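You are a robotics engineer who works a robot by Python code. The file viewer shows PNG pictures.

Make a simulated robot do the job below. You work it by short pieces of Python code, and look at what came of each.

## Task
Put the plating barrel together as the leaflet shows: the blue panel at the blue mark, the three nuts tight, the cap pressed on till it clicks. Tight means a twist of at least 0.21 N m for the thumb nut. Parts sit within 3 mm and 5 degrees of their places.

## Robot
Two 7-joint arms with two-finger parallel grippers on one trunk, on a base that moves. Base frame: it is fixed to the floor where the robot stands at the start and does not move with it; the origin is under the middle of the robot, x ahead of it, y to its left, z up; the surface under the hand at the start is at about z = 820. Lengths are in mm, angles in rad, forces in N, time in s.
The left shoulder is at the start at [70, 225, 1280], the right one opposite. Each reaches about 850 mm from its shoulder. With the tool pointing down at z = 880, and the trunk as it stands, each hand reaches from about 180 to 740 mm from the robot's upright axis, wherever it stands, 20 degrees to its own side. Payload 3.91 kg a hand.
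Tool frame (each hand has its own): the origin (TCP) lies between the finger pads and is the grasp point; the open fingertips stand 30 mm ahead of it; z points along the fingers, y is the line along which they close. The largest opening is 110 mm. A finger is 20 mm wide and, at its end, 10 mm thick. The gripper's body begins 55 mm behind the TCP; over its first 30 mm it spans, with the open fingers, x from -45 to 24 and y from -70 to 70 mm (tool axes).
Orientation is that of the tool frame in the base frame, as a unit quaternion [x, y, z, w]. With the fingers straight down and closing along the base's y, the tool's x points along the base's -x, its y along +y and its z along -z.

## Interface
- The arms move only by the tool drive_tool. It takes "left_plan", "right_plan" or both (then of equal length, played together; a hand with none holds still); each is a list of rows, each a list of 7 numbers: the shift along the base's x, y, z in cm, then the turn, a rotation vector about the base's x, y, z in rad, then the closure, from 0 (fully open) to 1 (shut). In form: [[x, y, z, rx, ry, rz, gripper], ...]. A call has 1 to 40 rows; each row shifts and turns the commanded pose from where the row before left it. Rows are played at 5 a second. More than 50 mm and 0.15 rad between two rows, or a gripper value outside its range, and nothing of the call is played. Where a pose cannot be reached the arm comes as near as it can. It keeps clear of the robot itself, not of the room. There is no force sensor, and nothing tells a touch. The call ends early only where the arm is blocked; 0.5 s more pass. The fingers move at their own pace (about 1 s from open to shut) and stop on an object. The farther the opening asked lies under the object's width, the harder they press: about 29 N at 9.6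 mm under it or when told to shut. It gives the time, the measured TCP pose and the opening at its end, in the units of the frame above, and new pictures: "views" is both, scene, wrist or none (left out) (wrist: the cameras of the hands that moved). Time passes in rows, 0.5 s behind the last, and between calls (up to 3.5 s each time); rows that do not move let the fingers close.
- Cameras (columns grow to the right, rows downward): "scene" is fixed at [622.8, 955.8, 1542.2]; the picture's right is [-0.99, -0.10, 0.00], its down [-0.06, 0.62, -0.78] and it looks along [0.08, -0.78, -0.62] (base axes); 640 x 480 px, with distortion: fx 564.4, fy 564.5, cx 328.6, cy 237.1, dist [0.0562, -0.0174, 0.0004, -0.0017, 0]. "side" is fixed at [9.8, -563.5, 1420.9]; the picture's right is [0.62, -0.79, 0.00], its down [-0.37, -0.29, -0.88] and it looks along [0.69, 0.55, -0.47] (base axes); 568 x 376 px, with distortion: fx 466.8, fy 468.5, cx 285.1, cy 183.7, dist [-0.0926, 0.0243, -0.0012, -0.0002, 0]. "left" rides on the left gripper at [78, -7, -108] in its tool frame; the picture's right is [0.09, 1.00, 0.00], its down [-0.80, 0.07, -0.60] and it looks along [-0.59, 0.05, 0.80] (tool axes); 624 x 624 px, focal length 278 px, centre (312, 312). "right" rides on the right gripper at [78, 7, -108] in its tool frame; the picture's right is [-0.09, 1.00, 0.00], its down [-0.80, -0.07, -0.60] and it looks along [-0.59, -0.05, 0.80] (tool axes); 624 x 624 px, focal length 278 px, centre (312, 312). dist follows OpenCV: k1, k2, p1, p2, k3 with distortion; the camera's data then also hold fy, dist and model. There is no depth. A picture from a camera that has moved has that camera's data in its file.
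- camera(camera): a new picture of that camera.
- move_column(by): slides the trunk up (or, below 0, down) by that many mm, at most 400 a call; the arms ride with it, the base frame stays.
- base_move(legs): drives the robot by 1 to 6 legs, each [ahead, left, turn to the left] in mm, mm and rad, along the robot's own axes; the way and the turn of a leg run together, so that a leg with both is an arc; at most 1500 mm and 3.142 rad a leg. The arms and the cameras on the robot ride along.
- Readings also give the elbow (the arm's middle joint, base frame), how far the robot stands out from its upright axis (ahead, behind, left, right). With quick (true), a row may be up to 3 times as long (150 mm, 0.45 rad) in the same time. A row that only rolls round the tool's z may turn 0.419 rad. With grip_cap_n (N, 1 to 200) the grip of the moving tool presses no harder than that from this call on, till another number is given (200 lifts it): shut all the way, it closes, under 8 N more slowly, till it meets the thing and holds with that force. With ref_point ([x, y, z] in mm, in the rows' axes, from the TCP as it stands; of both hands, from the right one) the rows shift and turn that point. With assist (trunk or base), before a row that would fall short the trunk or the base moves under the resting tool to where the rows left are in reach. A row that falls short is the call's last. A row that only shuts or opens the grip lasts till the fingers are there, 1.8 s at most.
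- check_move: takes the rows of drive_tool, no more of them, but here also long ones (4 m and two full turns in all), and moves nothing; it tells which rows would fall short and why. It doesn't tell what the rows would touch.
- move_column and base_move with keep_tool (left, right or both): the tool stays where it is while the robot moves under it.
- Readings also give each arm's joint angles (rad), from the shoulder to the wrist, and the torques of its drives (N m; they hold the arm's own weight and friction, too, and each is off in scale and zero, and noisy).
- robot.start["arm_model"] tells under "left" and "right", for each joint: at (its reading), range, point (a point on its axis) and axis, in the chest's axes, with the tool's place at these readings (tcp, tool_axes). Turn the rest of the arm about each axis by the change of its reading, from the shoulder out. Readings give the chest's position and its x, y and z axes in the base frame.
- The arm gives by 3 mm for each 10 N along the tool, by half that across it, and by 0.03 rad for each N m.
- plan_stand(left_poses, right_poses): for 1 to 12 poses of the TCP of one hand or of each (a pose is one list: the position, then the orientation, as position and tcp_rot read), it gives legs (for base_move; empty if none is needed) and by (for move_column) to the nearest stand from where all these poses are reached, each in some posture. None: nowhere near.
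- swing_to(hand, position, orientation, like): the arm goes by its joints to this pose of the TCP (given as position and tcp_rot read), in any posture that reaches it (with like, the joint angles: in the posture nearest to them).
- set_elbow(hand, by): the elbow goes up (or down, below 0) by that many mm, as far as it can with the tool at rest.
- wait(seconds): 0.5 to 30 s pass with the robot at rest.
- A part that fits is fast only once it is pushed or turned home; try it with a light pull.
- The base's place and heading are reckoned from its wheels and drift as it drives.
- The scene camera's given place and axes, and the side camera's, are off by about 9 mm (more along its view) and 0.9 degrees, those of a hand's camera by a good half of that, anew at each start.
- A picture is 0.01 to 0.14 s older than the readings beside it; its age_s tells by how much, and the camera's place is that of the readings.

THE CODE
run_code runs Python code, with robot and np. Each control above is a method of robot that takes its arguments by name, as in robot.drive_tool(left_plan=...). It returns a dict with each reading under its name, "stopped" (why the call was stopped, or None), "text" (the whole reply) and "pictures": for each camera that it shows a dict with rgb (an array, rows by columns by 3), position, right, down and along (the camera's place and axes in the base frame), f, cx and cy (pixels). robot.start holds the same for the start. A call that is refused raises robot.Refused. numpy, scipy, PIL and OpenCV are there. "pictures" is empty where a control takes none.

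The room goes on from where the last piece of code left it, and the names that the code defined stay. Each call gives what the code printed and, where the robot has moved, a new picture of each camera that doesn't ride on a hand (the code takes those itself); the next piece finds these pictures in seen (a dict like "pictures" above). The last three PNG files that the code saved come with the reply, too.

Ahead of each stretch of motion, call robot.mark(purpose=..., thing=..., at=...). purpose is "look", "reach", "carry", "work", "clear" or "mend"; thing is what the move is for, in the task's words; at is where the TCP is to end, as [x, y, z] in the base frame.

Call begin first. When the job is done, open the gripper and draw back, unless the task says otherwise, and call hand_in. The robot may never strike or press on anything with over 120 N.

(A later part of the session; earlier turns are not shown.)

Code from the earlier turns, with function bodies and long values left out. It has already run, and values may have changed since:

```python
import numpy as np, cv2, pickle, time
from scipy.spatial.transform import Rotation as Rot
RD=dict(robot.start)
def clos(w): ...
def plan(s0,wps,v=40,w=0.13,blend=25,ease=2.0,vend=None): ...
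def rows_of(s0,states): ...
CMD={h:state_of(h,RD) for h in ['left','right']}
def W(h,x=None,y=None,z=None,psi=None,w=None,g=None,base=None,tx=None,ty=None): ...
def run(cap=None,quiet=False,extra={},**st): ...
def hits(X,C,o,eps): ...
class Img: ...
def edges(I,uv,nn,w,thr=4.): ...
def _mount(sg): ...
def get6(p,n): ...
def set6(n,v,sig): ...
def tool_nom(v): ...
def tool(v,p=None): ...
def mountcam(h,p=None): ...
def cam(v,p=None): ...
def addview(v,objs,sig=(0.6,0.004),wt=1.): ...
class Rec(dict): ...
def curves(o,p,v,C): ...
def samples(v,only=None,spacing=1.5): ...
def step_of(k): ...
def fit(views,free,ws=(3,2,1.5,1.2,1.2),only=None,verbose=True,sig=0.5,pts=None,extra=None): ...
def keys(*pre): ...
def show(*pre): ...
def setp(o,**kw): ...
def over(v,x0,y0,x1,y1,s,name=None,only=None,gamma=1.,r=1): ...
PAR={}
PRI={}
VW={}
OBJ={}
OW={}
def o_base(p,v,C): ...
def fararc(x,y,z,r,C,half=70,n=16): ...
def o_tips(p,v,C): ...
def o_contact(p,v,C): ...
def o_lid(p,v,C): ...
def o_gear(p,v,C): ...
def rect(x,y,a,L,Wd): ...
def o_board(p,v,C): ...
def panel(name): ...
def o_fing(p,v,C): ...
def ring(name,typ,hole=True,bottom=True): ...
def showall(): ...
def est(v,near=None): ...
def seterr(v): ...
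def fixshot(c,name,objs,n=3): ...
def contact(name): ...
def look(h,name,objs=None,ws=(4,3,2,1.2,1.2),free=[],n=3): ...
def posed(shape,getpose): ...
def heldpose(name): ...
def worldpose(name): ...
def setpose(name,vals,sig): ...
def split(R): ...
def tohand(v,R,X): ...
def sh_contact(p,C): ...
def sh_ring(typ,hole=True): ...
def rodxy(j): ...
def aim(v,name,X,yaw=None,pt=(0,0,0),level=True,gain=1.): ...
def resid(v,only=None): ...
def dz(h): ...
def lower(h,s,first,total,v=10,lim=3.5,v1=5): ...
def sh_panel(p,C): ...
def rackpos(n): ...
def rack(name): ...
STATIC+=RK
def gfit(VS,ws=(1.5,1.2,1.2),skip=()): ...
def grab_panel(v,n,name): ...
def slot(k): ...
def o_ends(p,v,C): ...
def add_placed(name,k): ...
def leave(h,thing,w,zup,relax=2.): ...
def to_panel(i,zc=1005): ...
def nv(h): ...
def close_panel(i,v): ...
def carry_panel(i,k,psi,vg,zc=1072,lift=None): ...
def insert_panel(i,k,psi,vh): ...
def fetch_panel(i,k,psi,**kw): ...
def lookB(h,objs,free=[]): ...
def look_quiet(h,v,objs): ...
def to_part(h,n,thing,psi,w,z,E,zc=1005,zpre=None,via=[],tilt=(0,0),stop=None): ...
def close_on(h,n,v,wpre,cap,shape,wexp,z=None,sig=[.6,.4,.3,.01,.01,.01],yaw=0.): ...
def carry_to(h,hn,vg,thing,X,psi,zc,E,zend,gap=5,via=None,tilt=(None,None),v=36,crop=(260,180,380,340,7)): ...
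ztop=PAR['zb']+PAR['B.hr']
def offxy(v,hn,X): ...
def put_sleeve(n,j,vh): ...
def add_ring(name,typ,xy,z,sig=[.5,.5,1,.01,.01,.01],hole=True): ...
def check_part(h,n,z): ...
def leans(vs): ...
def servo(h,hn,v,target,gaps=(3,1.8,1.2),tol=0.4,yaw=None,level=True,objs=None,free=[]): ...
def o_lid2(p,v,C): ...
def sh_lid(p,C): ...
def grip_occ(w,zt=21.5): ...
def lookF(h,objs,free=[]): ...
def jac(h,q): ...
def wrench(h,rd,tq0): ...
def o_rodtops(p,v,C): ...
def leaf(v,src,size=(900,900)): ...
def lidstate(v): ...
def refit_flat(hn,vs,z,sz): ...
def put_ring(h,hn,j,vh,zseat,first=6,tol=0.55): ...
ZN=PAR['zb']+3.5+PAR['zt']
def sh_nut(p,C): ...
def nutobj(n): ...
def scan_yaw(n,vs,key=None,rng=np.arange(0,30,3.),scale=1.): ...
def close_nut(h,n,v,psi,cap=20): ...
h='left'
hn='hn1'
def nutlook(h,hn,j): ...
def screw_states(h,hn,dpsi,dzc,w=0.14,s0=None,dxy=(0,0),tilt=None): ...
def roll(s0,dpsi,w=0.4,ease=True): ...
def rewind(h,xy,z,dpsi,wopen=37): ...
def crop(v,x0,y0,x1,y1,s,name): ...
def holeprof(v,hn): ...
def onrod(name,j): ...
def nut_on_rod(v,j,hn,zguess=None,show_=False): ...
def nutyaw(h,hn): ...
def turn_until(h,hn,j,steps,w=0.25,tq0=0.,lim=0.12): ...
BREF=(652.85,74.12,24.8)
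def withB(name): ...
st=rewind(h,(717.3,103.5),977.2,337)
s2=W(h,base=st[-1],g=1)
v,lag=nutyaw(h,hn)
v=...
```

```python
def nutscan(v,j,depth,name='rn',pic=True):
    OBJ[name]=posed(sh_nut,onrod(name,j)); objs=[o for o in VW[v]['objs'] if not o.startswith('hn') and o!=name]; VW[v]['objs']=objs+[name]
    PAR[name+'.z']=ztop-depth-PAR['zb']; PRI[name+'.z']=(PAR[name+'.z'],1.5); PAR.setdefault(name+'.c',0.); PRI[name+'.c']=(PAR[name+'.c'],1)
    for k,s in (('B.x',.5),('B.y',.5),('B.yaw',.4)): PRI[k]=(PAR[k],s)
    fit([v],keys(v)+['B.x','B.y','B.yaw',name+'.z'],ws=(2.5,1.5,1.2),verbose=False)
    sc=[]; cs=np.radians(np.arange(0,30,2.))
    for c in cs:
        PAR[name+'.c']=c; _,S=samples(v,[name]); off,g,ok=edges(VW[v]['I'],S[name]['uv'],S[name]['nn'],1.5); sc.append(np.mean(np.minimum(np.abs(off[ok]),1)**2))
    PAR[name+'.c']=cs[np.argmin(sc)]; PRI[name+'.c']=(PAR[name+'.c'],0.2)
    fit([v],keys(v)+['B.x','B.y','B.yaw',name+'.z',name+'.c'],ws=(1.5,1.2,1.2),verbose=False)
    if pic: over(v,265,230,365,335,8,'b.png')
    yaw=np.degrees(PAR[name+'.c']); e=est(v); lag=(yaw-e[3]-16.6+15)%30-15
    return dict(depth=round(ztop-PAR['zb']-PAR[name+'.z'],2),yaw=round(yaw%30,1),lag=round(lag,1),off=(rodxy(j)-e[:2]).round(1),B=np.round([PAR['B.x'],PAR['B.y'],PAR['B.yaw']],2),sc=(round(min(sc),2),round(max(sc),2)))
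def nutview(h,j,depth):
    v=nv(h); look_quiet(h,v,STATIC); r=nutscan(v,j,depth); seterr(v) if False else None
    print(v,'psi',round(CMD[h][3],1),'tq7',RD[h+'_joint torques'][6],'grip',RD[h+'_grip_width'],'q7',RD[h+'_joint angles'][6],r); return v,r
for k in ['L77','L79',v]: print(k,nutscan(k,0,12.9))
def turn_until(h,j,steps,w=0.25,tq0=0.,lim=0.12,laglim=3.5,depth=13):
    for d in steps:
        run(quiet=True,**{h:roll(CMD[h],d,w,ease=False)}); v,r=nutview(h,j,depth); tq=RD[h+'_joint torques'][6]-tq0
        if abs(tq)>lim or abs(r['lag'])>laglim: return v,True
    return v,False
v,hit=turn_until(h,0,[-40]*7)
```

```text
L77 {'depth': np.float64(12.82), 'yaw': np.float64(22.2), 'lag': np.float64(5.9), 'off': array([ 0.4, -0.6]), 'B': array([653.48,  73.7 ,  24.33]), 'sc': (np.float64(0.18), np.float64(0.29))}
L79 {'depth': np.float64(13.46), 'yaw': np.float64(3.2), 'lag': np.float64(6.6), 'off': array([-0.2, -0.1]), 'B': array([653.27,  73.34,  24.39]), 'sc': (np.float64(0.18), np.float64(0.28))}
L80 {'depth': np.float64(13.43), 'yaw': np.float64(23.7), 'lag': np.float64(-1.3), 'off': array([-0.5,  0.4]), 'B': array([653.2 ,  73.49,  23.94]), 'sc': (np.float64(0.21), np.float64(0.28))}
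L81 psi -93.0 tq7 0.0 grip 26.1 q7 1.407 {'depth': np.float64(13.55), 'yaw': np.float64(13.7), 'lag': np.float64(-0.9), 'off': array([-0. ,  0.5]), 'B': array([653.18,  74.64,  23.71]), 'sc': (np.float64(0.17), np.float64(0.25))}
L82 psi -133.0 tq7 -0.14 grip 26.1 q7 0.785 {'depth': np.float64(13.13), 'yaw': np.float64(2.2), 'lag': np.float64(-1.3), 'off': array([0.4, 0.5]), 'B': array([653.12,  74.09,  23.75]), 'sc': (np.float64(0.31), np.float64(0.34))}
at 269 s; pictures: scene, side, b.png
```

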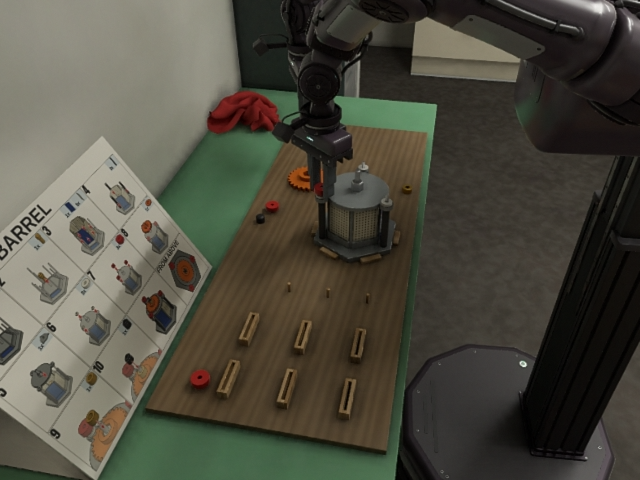

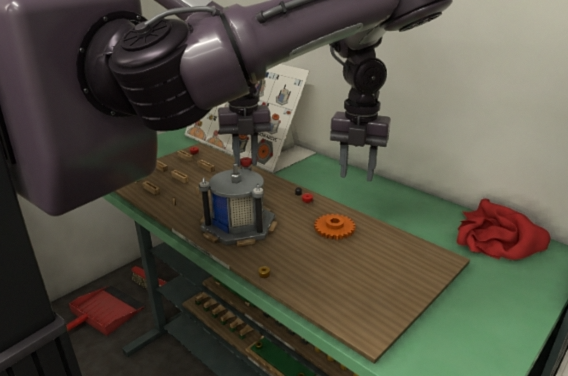

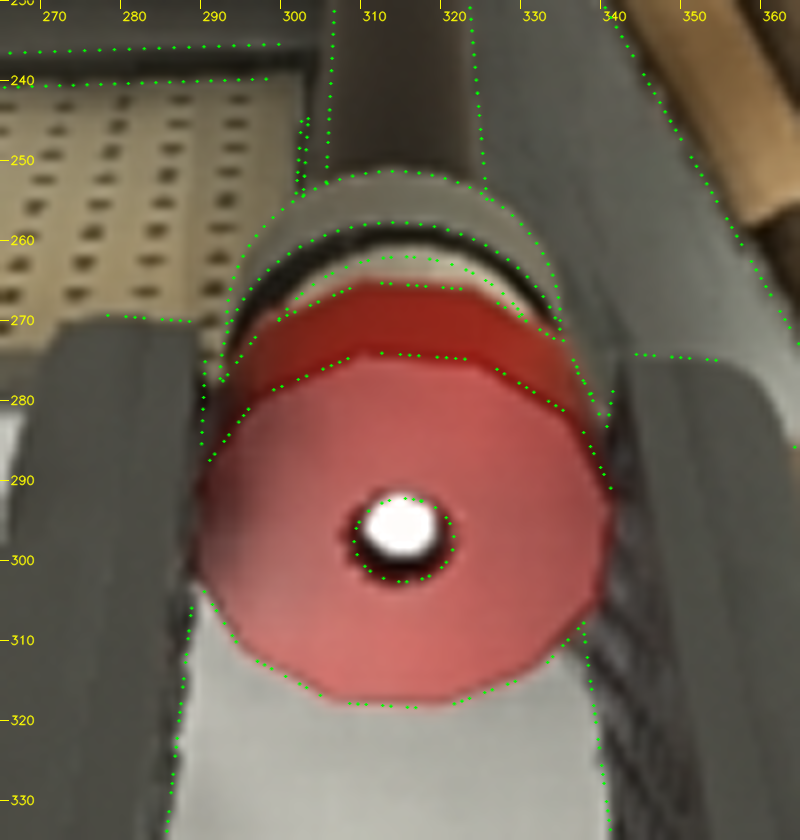

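```python
v,hit=turn_until(h,0,[-12]*5,w=0.11,lim=0.34,laglim=5,depth=13.3); print(RD['left_joint torques'])
```

```text
L83 psi -145.0 tq7 -0.27 grip 26.1 q7 0.6 {'depth': np.float64(12.93), 'yaw': np.float64(22.1), 'lag': np.float64(-0.4), 'off': array([0.5, 0.4]), 'B': array([653.06,  74.22,  23.53]), 'sc': (np.float64(0.33), np.float64(0.37))}
L84 psi -157.0 tq7 -0.3 grip 26.8 q7 0.41 {'depth': np.float64(12.91), 'yaw': np.float64(8.1), 'lag': np.float64(-2.5), 'off': array([-0. , -0.1]), 'B': array([653.15,  74.21,  23.46]), 'sc': (np.float64(0.31), np.float64(0.36))}
L85 psi -169.0 tq7 -0.22 grip 27.1 q7 0.194 {'depth': np.float64(12.85), 'yaw': np.float64(9.6), 'lag': np.float64(11.1), 'off': array([-1.6, -0.4]), 'B': array([652.61,  74.02,  22.88]), 'sc': (np.float64(0.31), np.float64(0.36))}
[18.01, 2.39, 4.0, -1.83, 0.04, 0.56, -0.22]
at 271 s; pictures: scene, side, b.png
```

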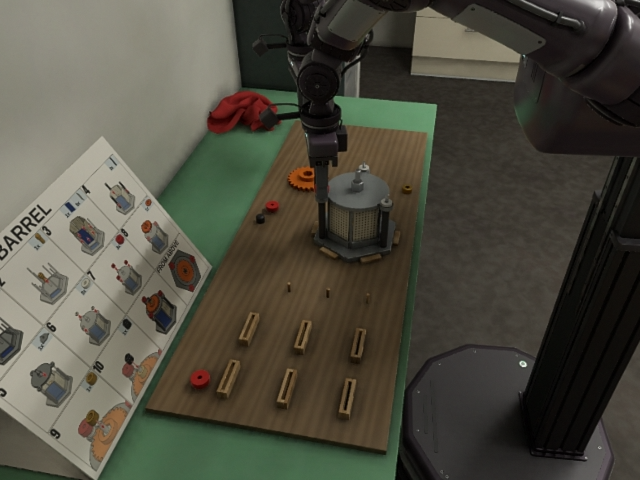

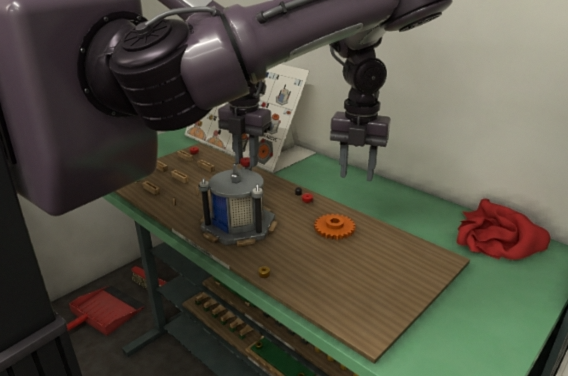

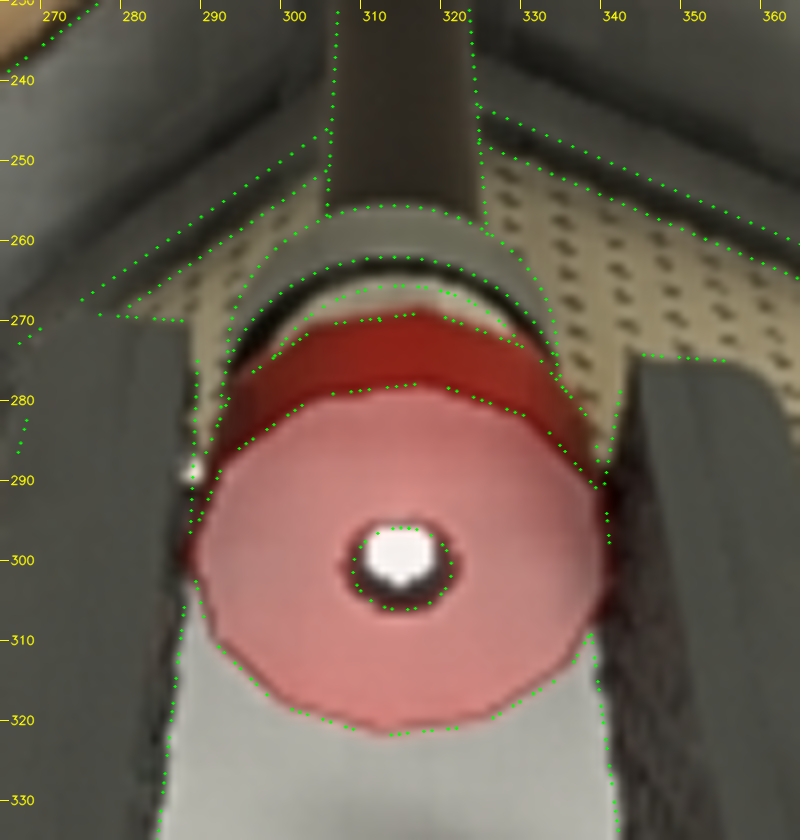

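```python
run(quiet=True,cap=200,left=[CMD[h].copy()]+roll(CMD[h],-21,0.13,ease=False)); v,r=nutview(h,0,13.0); print(RD['left_joint torques'])
v,hit=turn_until(h,0,[-7]*3,w=0.13,lim=0.36,laglim=6,depth=13.0); print(RD['left_joint torques'])
```

```text
L86 psi -190.0 tq7 -0.19 grip 25.1 q7 -0.168 {'depth': np.float64(12.84), 'yaw': np.float64(12.3), 'lag': np.float64(5.6), 'off': array([-0.8,  0.1]), 'B': array([652.64,  73.79,  23.09]), 'sc': (np.float64(0.27), np.float64(0.34))}
[17.0, 2.97, 2.93, -3.05, -0.25, -0.01, -0.19]
L87 psi -197.0 tq7 -0.42 grip 25.1 q7 -0.281 {'depth': np.float64(12.94), 'yaw': np.float64(8.4), 'lag': np.float64(7.6), 'off': array([-1. ,  0.2]), 'B': array([652.65,  73.84,  23.01]), 'sc': (np.float64(0.27), np.float64(0.34))}
[16.67, 1.53, 2.45, -1.69, -0.32, 0.15, -0.42]
at 274 s; pictures: scene, side, b.png
```

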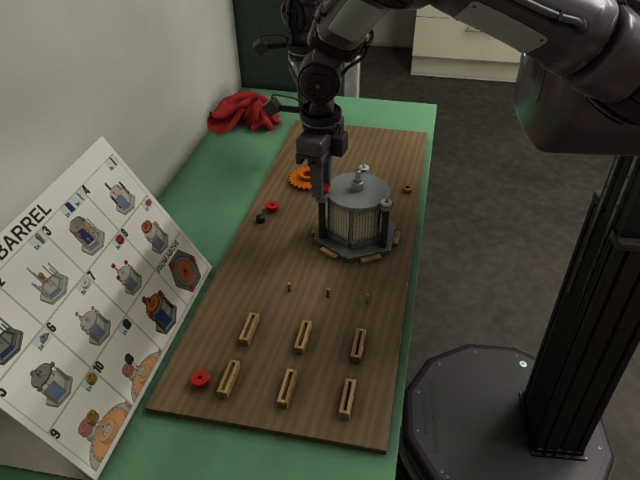

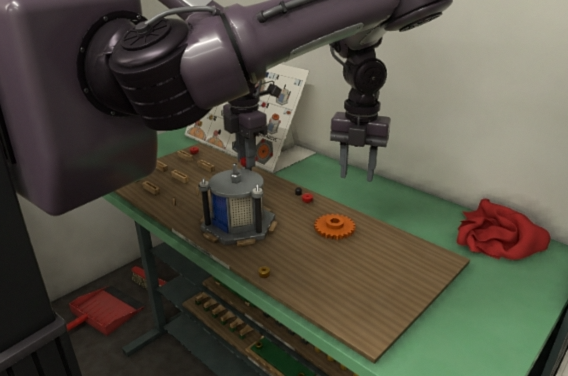

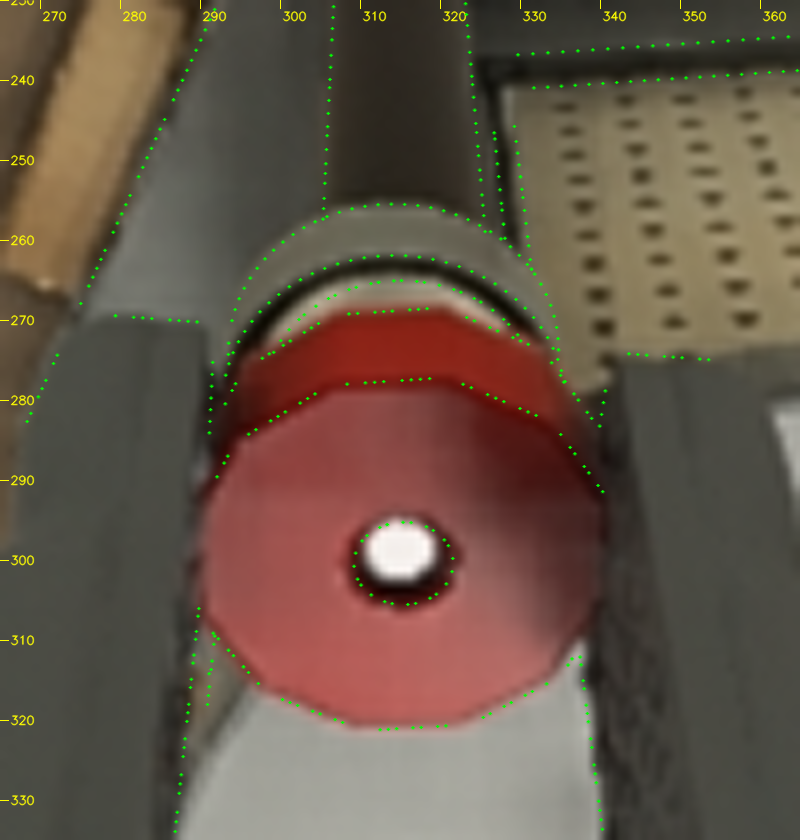

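```python
def add_nut(name,j,depth,yaw):
    OBJ[name]=posed(sh_nut,onrod(name,j)); PAR[name+'.z']=ztop-depth-PAR['zb']; PAR[name+'.c']=np.radians(yaw); PRI[name+'.z']=(PAR[name+'.z'],.5); PRI[name+'.c']=(PAR[name+'.c'],.1); OW[name]=0.3
    if name not in STATIC: STATIC.append(name)
add_nut('N0',0,13.1,9.5)
EL=np.array([-1.2,-2,4.3]); ER=np.array([-1.5,0.4,2.])
# left
psiL=-13.3
o=W('left',w=44); 
b=W('left',PAR['n3.x']-EL[0],PAR['n3.y']-EL[1],ZN+60,psiL,w=44,tx=0,ty=0)
stL=[o,o]+plan(o,[W('left',base=o,z=1012),W('left',base=b,z=975,x=b[0]-25,y=b[1]-60,psi=psiL-25),b,W('left',base=b,z=ZN+13-EL[2])],v=40,w=0.145,blend=[10,40,22],ease=3)
psiR=271.4
c=W('right',PAR['n2.x']-ER[0],PAR['n2.y']-ER[1],ZN+60,psiR,w=44,tx=0,ty=0)
stR=plan(CMD['right'],[c,W('right',base=c,z=ZN+13-ER[2])],v=36,blend=[22],ease=3)
print(len(stL),len(stR)); stR=[CMD['right'].copy()]*max(0,len(stL)-len(stR))+list(stR)
print(robot.check_move(left_plan=rows_of(CMD['left'],stL),right_plan=rows_of(CMD['right'],stR))['text'])
for a,b_ in list(zip(stL,stR))[::3]: print(a[:4].round(0),b_[:4].round(0))
```

```text
29 14
every row is in reach
[ 717.  104.  977. -197.] [ 780. -150. 1000.  200.]
[ 717.  104. 1004. -197.] [ 780. -150. 1000.  200.]
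[ 735.  146. 1007. -174.] [ 780. -150. 1000.  200.]
[ 753.  191. 1001. -149.] [ 780. -150. 1000.  200.]
[ 772.  236.  995. -124.] [ 780. -150. 1000.  200.]
[ 790.  281.  989. -100.] [ 781. -147.  999.  201.]
[809. 326. 984. -75.] [ 793. -110.  982.  218.]
[828. 371. 977. -50.] [809. -63. 960. 239.]
[849. 423. 950. -25.] [825. -15. 938. 261.]
[861. 452. 882. -13.] [833.   8. 884. 271.]
at 274 s; pictures: scene, side
```

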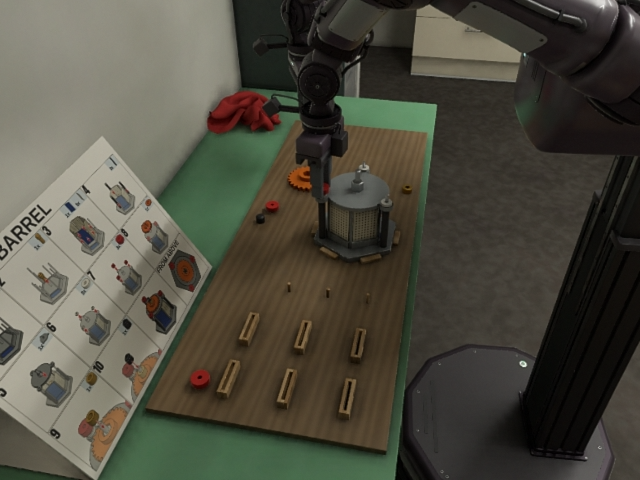

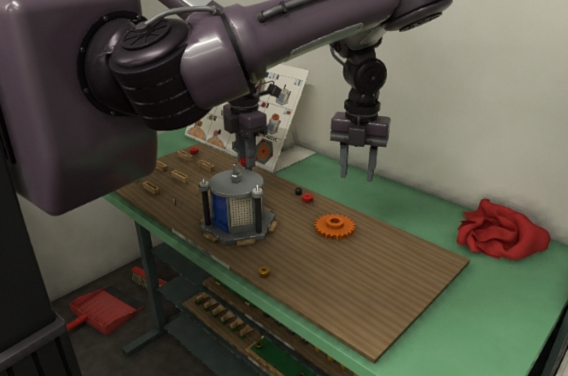

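```python
robot.mark(purpose='clear',thing='thumb nut',at=[716.,102.,1008.])
up=W('left',base=o,z=1004)
run(quiet=True,cap=22,left=[o]+plan(o,[up],v=30,ease=1))
robot.mark(purpose='reach',thing='thumb nut',at=[PAR['n3.x'],PAR['n3.y'],ZN])
stL=plan(up,[W('left',base=b,z=975,x=b[0]-25,y=b[1]-60,psi=psiL-25),b,W('left',base=b,z=ZN+13-EL[2])],v=40,w=0.145,blend=[40,22],ease=3)
stR=plan(CMD['right'],[c,W('right',base=c,z=ZN+13-ER[2])],v=36,blend=[22],ease=3); stR=[CMD['right'].copy()]*max(0,len(stL)-len(stR))+list(stR)
run(left=stL,right=stR,cap=22)
vL=nv('left'); look(h,vL,free=keys('n3')); scan_yaw('n3',[vL]); fit([vL],keys(vL)+keys('n3'),ws=(1.5,1.2,1.2)); show('n3'); over(vL,180,130,460,400,4,'a.png')
vR=nv('right'); look('right',vR,free=keys('n2')+keys('cap')); show('n2'); show('cap'); over(vR,180,130,460,400,4,'b.png')
print(est(vL),est(vR))
```

```text
left cmd [861.44 452.18 875.84 -13.3 ] meas-cmd [ 1.36 -1.08  0.96  0.2 ] tilt [-0.005  0.007] w 44.2 
   q [1.508, 0.559, -2.117, 0.791, -1.098, 0.358, 1.676] tq [21.75, 0.82, 2.71, -2.9, -0.1, 0.06, 0.02] chest z 1282.4
right cmd [832.76   8.31 878.14 271.4 ] meas-cmd [ 0.34  0.29  1.46 -0.1 ] tilt [0.003 0.006] w 44.0 
   q [1.592, 0.098, -2.199, 1.045, -1.018, 0.319, -2.131] tq [19.7, -0.14, 6.15, -3.21, -0.2, -0.07, 0.13] chest z 1282.4
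L88: n=635 med=0.23
L88 est [861.7  450.87 879.15 -13.34] [-0.008  0.004] | est-cmd [ 0.26 -1.31  3.31 -0.04] [-0.008  0.004] | est-read [-1.1  -0.23  2.35 -0.24] | est-campose [-0.53  0.18  0.7 ]
n3 [0.2  0.19 0.24 0.3  0.32 0.35 0.34 0.33 0.29 0.25] 3.0
L88: n=635 med=0.23
n3 x=860.34(0.09) y=449.55(0.07) yaw=2.05(1.15)
R25: n=561 med=0.26
R25 est [832.95   8.49 878.06 271.43] [0.003 0.005] | est-cmd [ 0.2   0.18 -0.08  0.03] [0.003 0.005] | est-read [-0.15 -0.11 -1.54  0.14] | est-campose [-0.4   1.24  0.12]
n2 x=832.22(0.18) y=10.24(0.23) yaw=9.76(1.65)
cap x=849.51(0.15) y=50.09(0.24)
[861.702 450.874 879.147 -13.342  -0.008   0.004] [832.955   8.489 878.064 271.434   0.003   0.005]
at 281 s; pictures: scene, side, a.png, b.png
```

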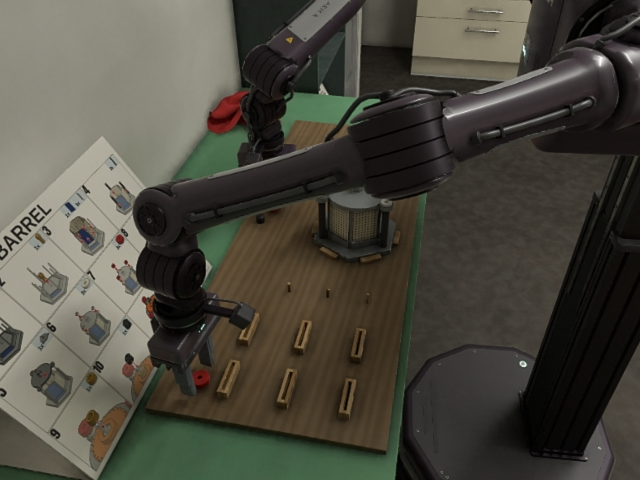

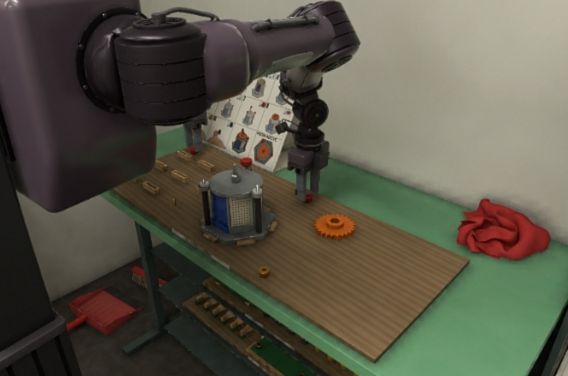

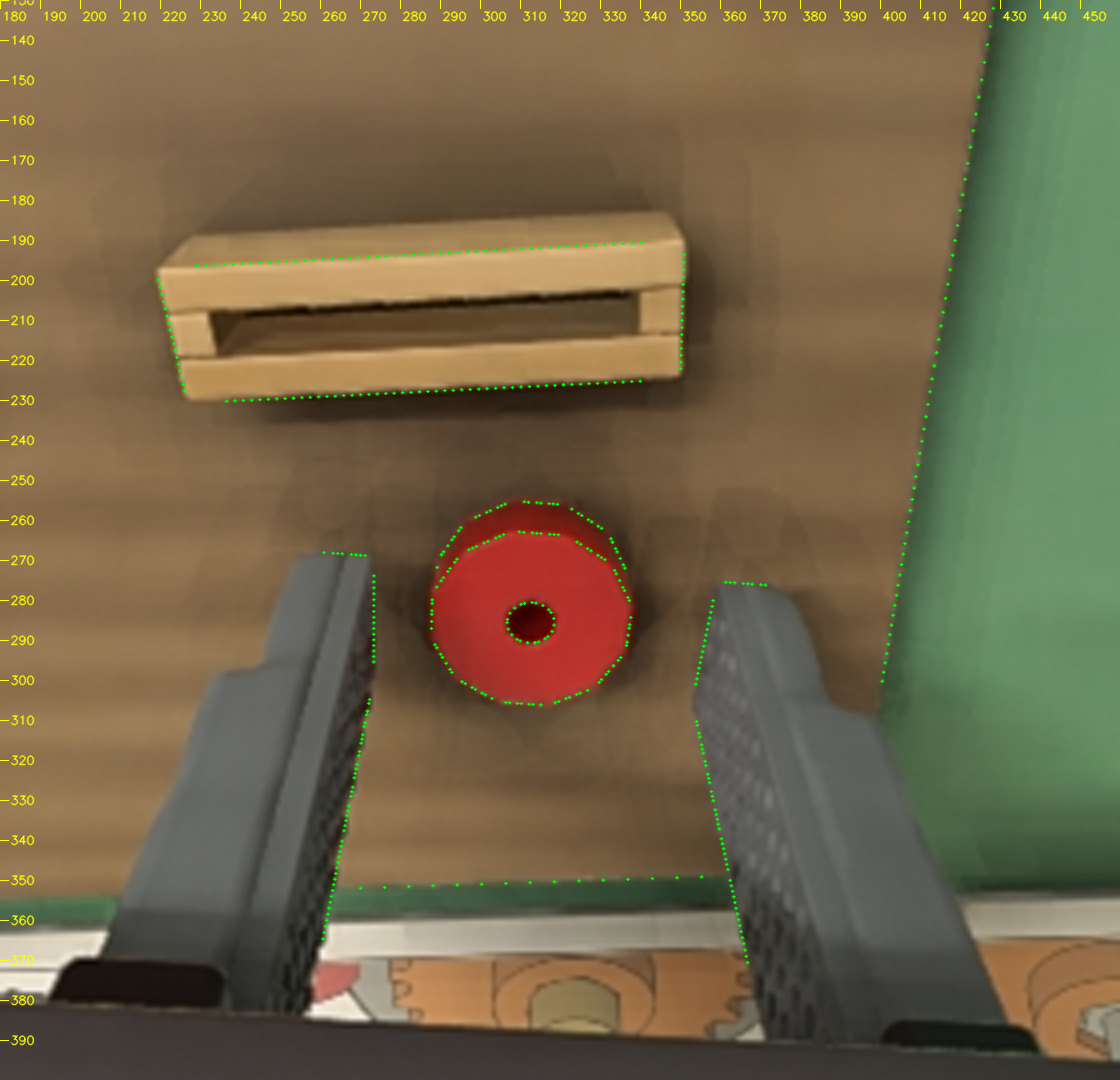

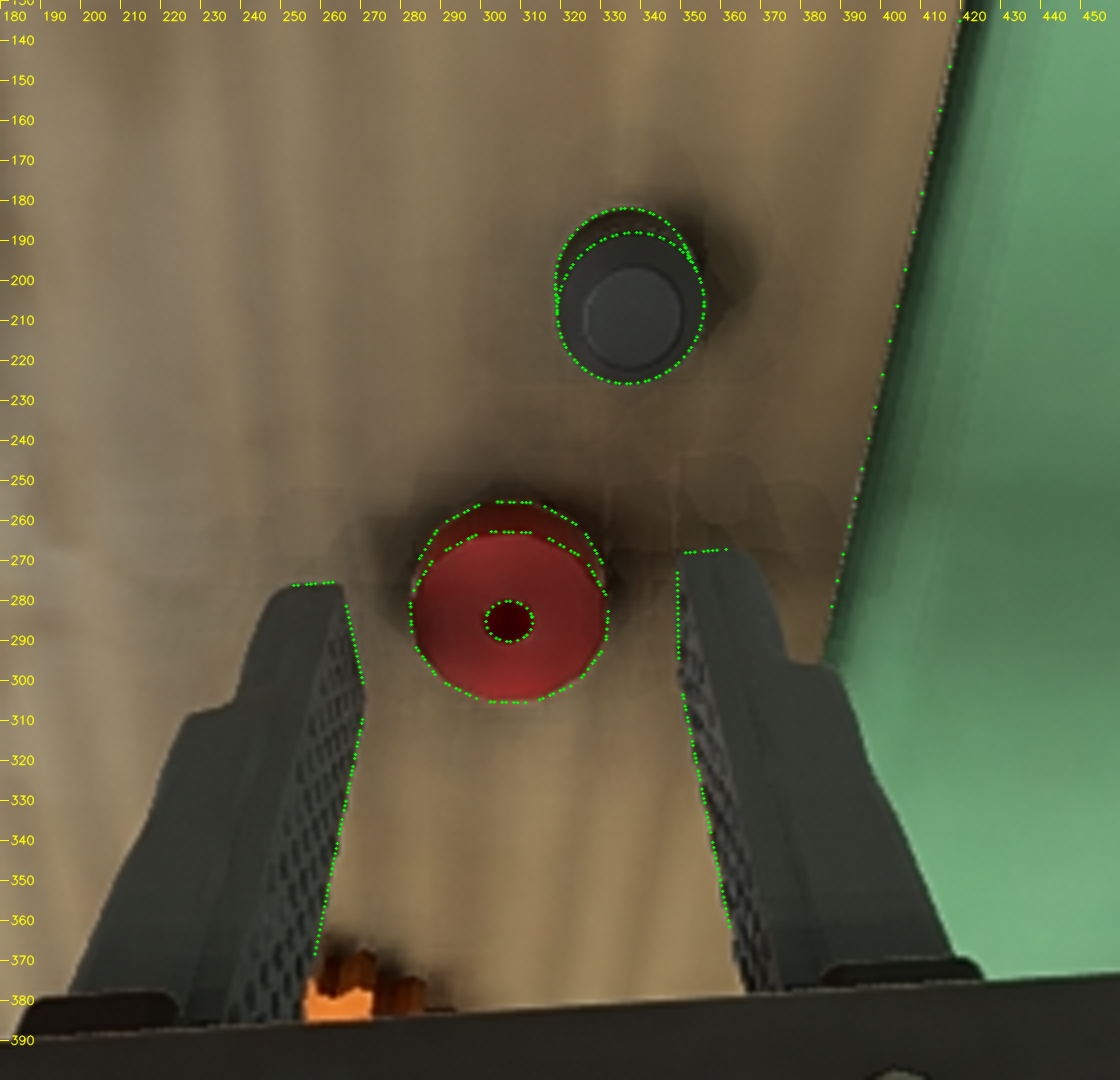

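```python
scan_yaw('n2',[vR]); fit([vR],keys(vR)+keys('n2'),ws=(1.5,1.2,1.2)); show('n2'); print(est(vR))
over(vR,270,245,345,320,12,'b.png'); crop(vR,270,245,345,320,12,'c.png')
```

```text
n2 [0.43 0.43 0.44 0.43 0.43 0.44 0.46 0.45 0.45 0.43] 0.0
R25: n=568 med=0.26
n2 x=832.19(0.07) y=10.21(0.09) yaw=-2.25(1.70)
[832.959   8.484 878.049 271.432   0.003   0.005]
at 281 s; pictures: b.png, c.png
```

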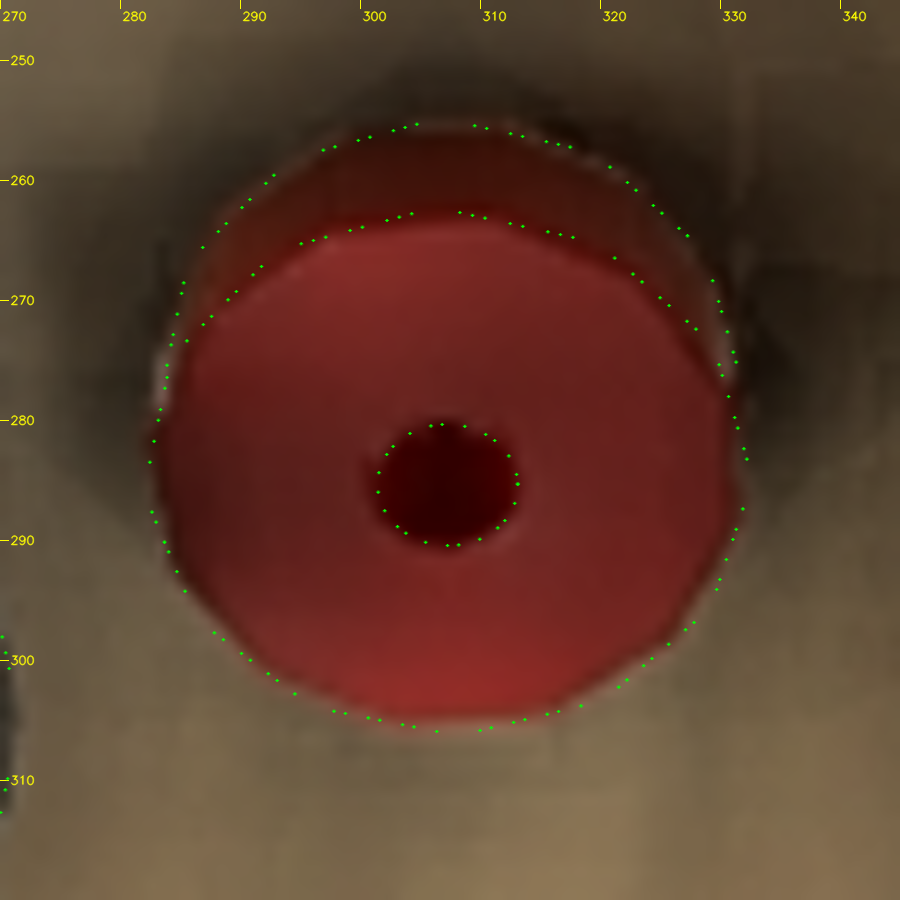

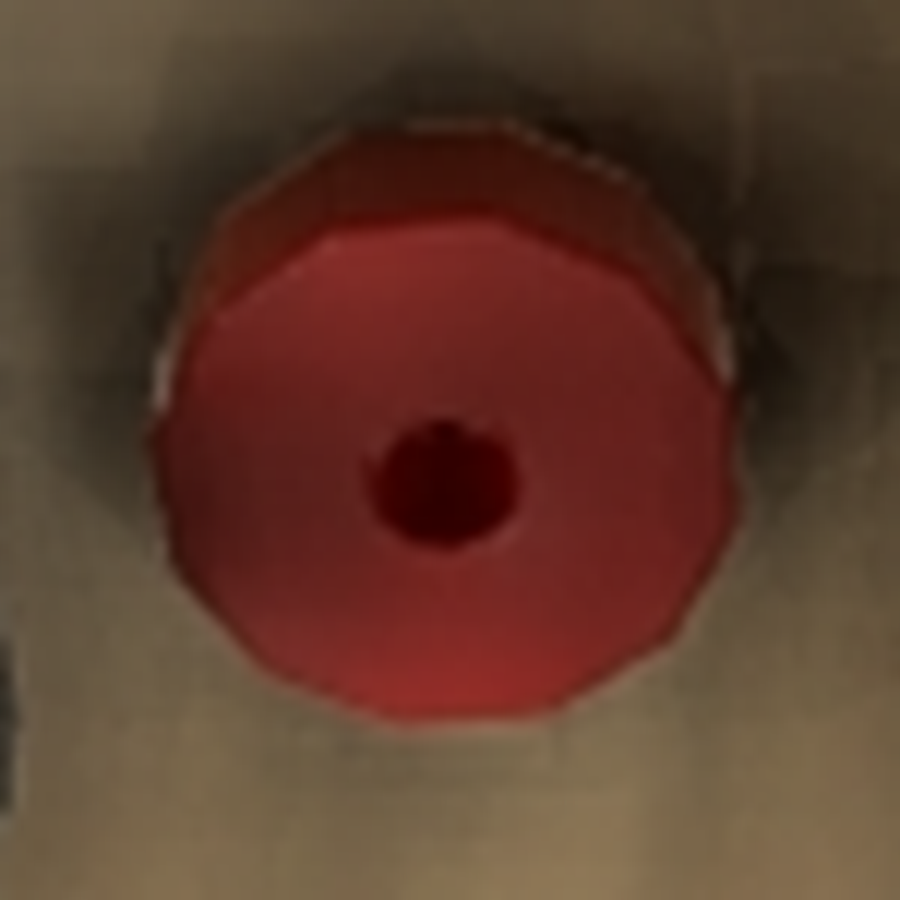

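```python
for k,x,s in [('n2.x',831.26,.3),('n2.y',8.71,.3),('n2.yaw',16.4,1.5),('cap.x',849.15,.3),('cap.y',48.94,.3)]: PAR[k]=x; PRI[k]=(x,s)
print({k:(round(PAR[k],3),PRI[k]) for k in keys(vR)})
for k in keys(vR)[:3]: PRI[k]=(PRI[k][0],3.)
fit([vR],keys(vR),ws=(4,3,2)); fit([vR],keys(vR)+keys('n2')+keys('cap'),ws=(2,1.5,1.2,1.2)); seterr(vR); show('n2'); show('cap')
over(vR,270,245,345,320,12,'b.png'); over(vR,0,0,624,420,2,'a.png')
```

```text
{'R25.x': (np.float64(-0.394), (0.0, 1)), 'R25.y': (np.float64(1.231), (0.0, 1)), 'R25.z': (np.float64(0.099), (0.0, 1)), 'R25.a': (np.float64(-0.0), (0.0, 0.004)), 'R25.b': (np.float64(0.001), (0.0, 0.004)), 'R25.c': (np.float64(0.005), (0.0, 0.004))}
R25: n=577 med=0.33
R25: n=550 med=0.26
R25 est [832.11   7.81 878.76 271.23] [-0.002 -0.001] | est-cmd [-0.64 -0.5   0.62 -0.17] [-0.002 -0.001] | est-read [-0.99 -0.79 -0.84 -0.06] | est-campose [-1.24  0.55  0.81]
n2 x=831.50(0.14) y=9.06(0.17) yaw=15.76(1.09)
cap x=849.02(0.12) y=48.99(0.18)
at 281 s; pictures: b.png, a.png
```

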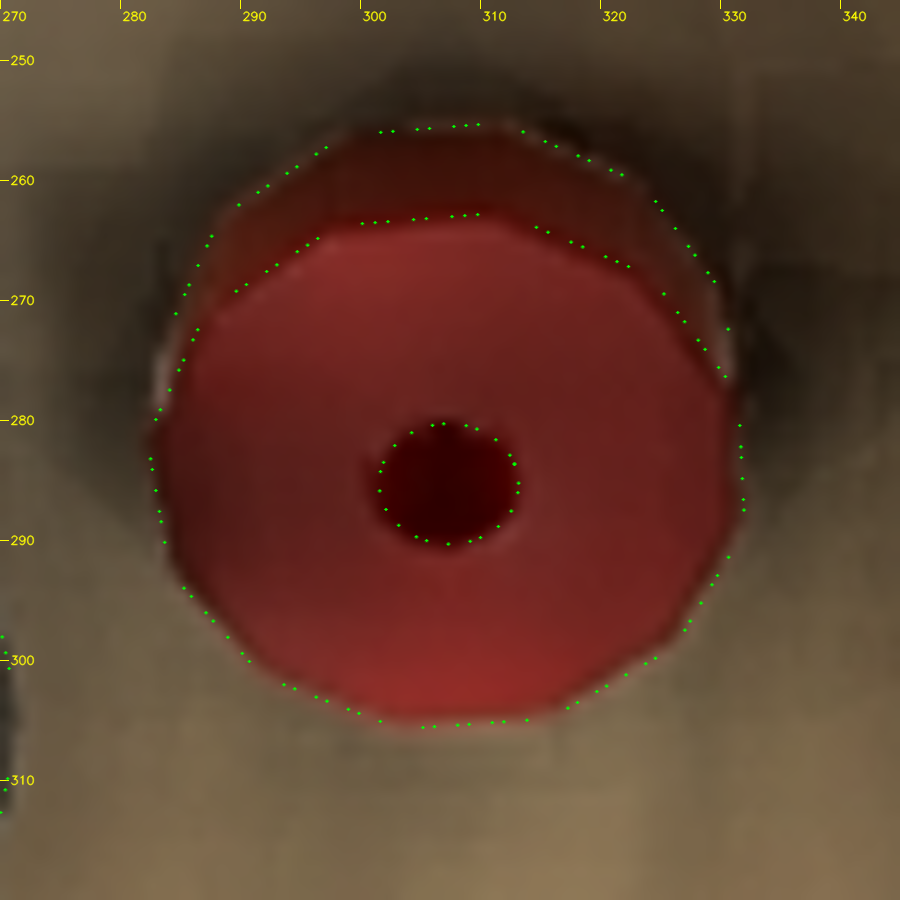

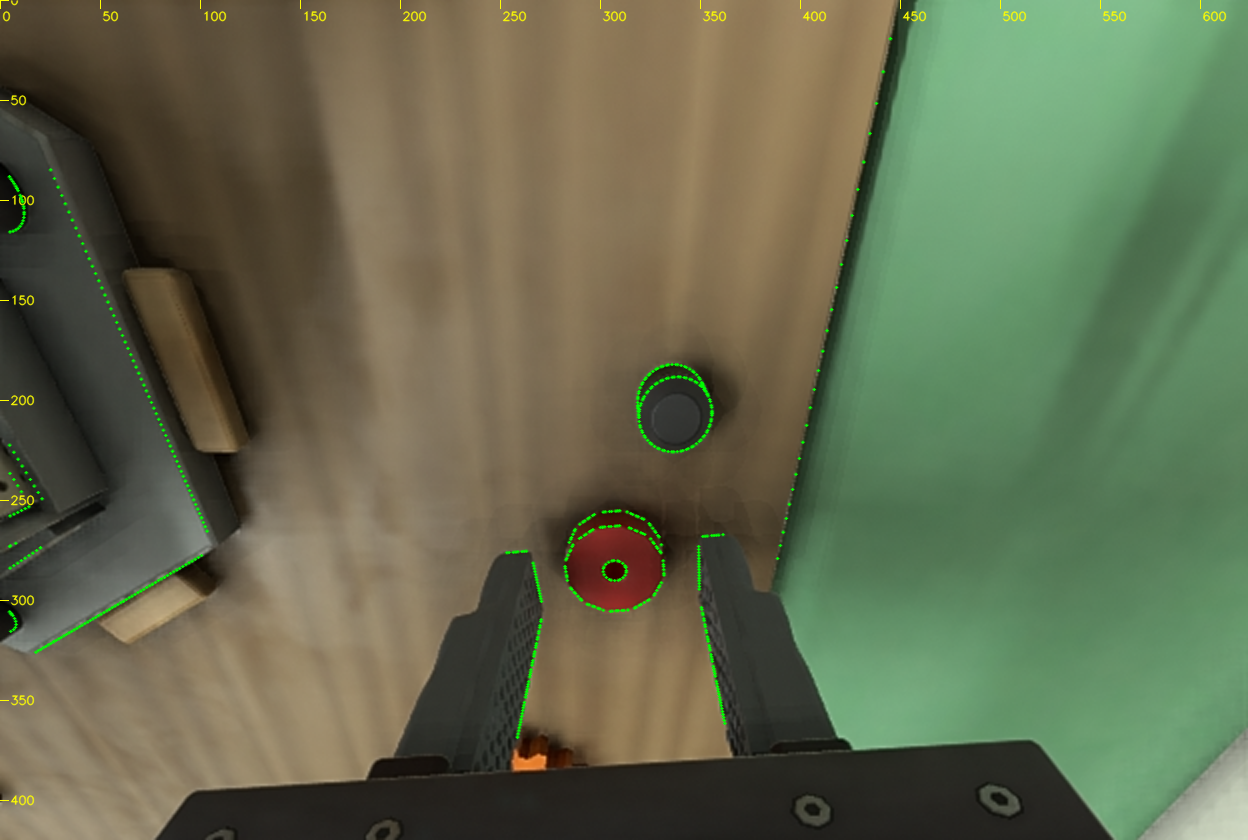

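```python
def pre_nut(h,n,v,psi):
    e=est(v); s=CMD[h].copy(); s[:2]+=np.array([PAR[n+'.x'],PAR[n+'.y']])-e[:2]; s[2]+=ZN-e[2]; s[3]+=psi-e[3]; s[4:6]-=0.6*e[4:6]; s[6]=clos(35); return s
def post_nut(h,n):
    w=RD[h+'_grip_width']; print('grip',w); assert abs(w-26.5)<2
    STATIC.remove(n); v=nv(h); look(h,v,STATIC+[n],free=keys(n)); hn='h'+n; VW[v]['objs'].remove(n)
    d=tohand(v,Rot.from_euler('z',PAR[n+'.yaw'],degrees=True).as_matrix(),np.array([PAR[n+'.x'],PAR[n+'.y'],PAR['zb']])); print('from board',d)
    setpose(hn,d,[.6,.4,.4,.005,.005,.05]); OBJ[hn]=posed(sh_nut,heldpose(hn)); VW[v]['objs'].append(hn); return v
sL=pre_nut('left','n3',vL,-13.0); sR=pre_nut('right','n2',vR,271.0)
pL=plan(CMD['left'],[sL],v=6,ease=0.5); pR=plan(CMD['right'],[sR],v=6,ease=0.5); n=max(len(pL),len(pR))
pL=list(pL)+[pL[-1]]*(n-len(pL))+[W('left',base=sL,g=1)]; pR=list(pR)+[pR[-1]]*(n-len(pR))+[W('right',base=sR,g=1)]
run(left=pL,right=pR,cap=20)
vgL=post_nut('left','n3'); vgR=post_nut('right','n2')
over(vgL,250,220,390,350,6,'a.png'); over(vgR,240,220,380,350,6,'b.png')
```

```text
left cmd [860.08 450.86 863.83 -12.96] meas-cmd [ 0.42 -1.06  3.07  0.1 ] tilt [0.    0.002] w 26.1 
   q [1.485, 0.557, -2.107, 0.794, -1.08, 0.335, 1.691] tq [21.25, 1.29, 2.81, -2.19, -0.17, 0.13, 0.08] chest z 1282.4
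right cmd [832.15   9.57 866.52 271.17] meas-cmd [-0.45 -0.87 -0.12  0.13] tilt [-0.     0.003] w 27.1 
   q [1.569, 0.084, -2.208, 1.021, -1.004, 0.312, -2.133] tq [18.89, -0.34, 5.91, -3.8, -0.17, 0.06, 0.16] chest z 1282.4
grip 26.1
L89: n=551 med=0.36
L89 est [859.85 448.74 869.13 -12.91] [ 0.001 -0.   ] | est-cmd [-0.23 -2.12  5.29  0.05] [-0.004  0.002] | est-read [-0.65 -1.06  2.23 -0.05] | est-campose [-0.25  0.09  0.5 ]
from board [  0.099  -0.147 -27.382  -0.001   0.      0.282]
grip 27.1
R26: n=537 med=0.26
R26 est [831.21   8.8  868.49 271.28] [0.    0.007] | est-cmd [-0.94 -0.77  1.98  0.11] [-0.001  0.006] | est-read [-0.49  0.1   2.09 -0.02] | est-campose [ 0.65 -0.28  0.9 ]
from board [ -0.01    0.283 -26.75    0.007  -0.001   1.843]
at 284 s; pictures: scene, side, a.png, b.png
```

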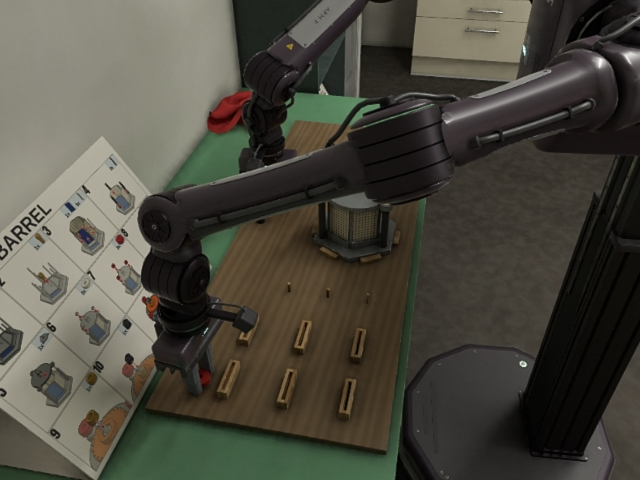

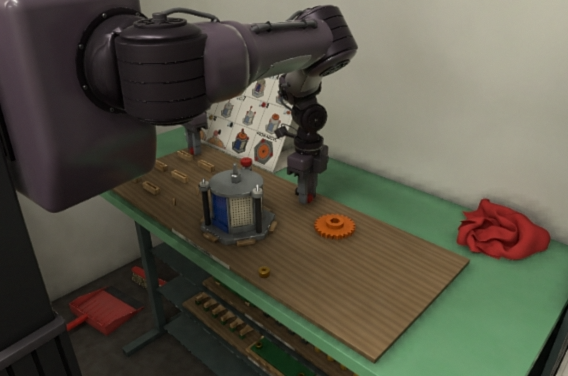

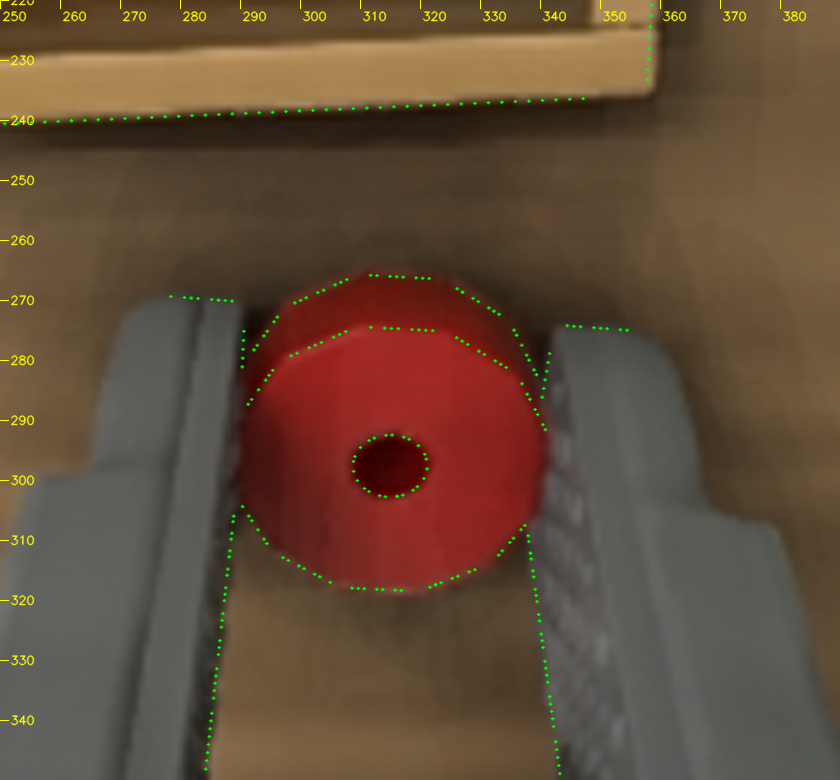

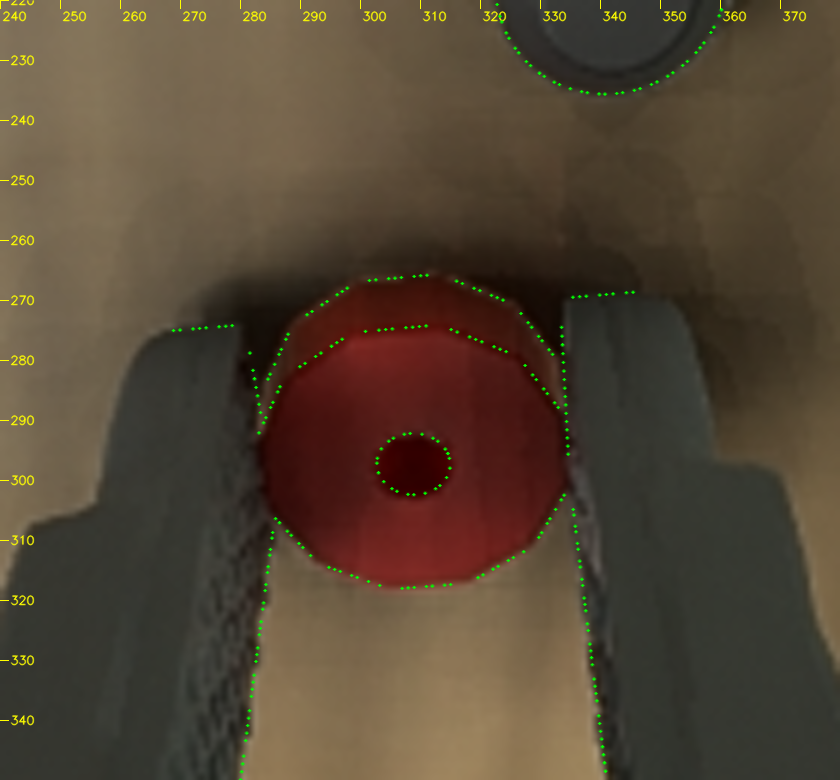

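```python
h='right'; hn='hn2'; j=2
PAR.update({'B.x':652.7,'B.y':73.9,'B.yaw':23.1}); print(rodxy(2),rodxy(1))
for psi0 in [335,345,355]:
    b=W(h,rodxy(2)[0]+1.5,rodxy(2)[1],1000,psi0,tx=0,ty=0)
    st=list(plan(CMD[h],[W(h,z=1000),b],v=45,w=0.15))
    st=st[::2]+[st[-1]]
    e=b.copy(); e[2]=982
    st+= [e]+roll(e,-(psi0-5),0.4,ease=False)
    print(psi0,len(st),robot.check_move(right_plan=rows_of(CMD[h],st))['text'])
print(RD['text'])
```

```text
[644.385   5.188] [597.351 115.457]
335 24 every row is in reach
345 24 every row is in reach
355 26 every row is in reach
clock: 284.4
left_position: [860.5, 449.8, 866.9]
left_tcp_rot: [0.112, 0.994, 0.0, -0.001]
left_grip_width: 26.1
left_joint angles: [1.485, 0.557, -2.107, 0.794, -1.08, 0.335, 1.691]
left_joint torques: [21.25, 1.29, 2.81, -2.19, -0.17, 0.13, 0.08]
left_elbow: [586.1, 448.5, 1252.8]
right_position: [831.7, 8.7, 866.4]
right_tcp_rot: [0.699, 0.715, -0.001, -0.001]
right_grip_width: 27.1
right_joint angles: [1.569, 0.084, -2.208, 1.021, -1.004, 0.312, -2.133]
right_joint torques: [18.89, -0.34, 5.91, -3.8, -0.17, 0.06, 0.16]
right_elbow: [628.8, -152.0, 1271.5]
left joints allow a turn about the tool's z of: [4.887, -1.571]
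right joints allow a turn about the tool's z of: [5.585, -1.047]
trunk travel left (down, up): [-775.0, 165.0]
robot x, y, heading: [255.4, 81.4, -0.003]
stands out: [652.0, 265.0, 445.0, 313.0]
chest position: [261.6, 82.0, 1282.4]
chest axes: [[1.0, 0.0004, -0.0053], [-0.0005, 1.0, -0.0012], [0.0053, 0.0012, 1.0]]
at 284 s; pictures: scene, side
```

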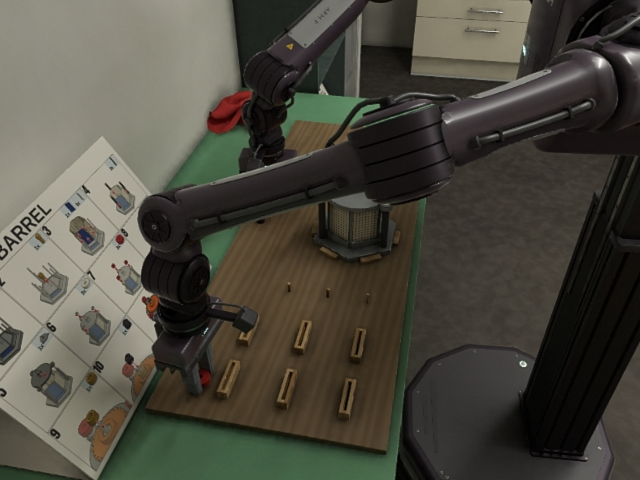

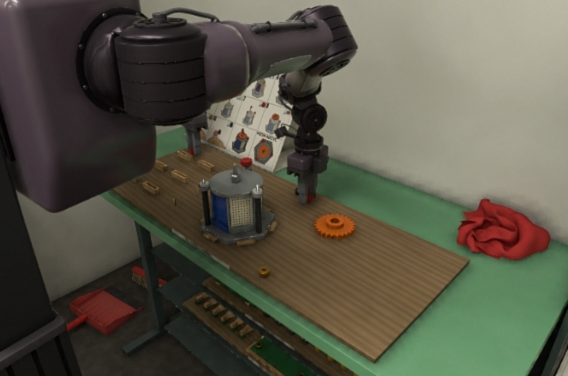

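```python
X=np.r_[rodxy(2),ztop]
vh=carry_to(h,hn,vgR,'thumb nut',X,335,1008,ER,ztop-13.1,gap=4,via=[W(h,z=900),W(h,x=CMD[h][0]-25,z=1000,psi=CMD[h][3]+20)],tilt=(0,-0.002),crop=(240,180,380,340,6))
aim(vh,hn,np.r_[rodxy(2),ztop]); print(RD['right_joint torques'])
```

```text
every row is in reach
right cmd [645.77   4.53 998.35 335.  ] meas-cmd [-2.07 -2.23 -0.05 -0.29] tilt [-0.005 -0.003] w 27.1 
   q [2.059, 0.394, -2.15, 2.079, -1.035, 0.211, -2.66] tq [13.88, 0.47, 7.23, -2.4, -0.16, 0.04, 0.14] chest z 1278.2
R27: n=1758 med=0.27
R27 est [643.88   3.36 999.44 334.82] [-0.004 -0.005] | est-cmd [-1.89 -1.16  1.09 -0.18] [-0.004 -0.004] | est-read [0.18 1.06 1.14 0.11] | est-campose [-1.23 -1.66  1.24]
B [np.float64(652.5), np.float64(73.82), np.float64(23.04)]
hn2 x=0.26(0.17) y=0.17(0.07) z=-27.04(0.24) a=0.0081(0.0045) b=0.0024(0.0042) c=1.8319(0.0189)
part at [644.34   3.3  972.4 ] tilt [ 0.004 -0.007] yaw 79.78 -> off [-0.22  1.81 -2.8 ] dyaw 0.0
[13.88, 0.47, 7.23, -2.4, -0.16, 0.04, 0.14]
at 287 s; pictures: scene, side, a.png, b.png
```

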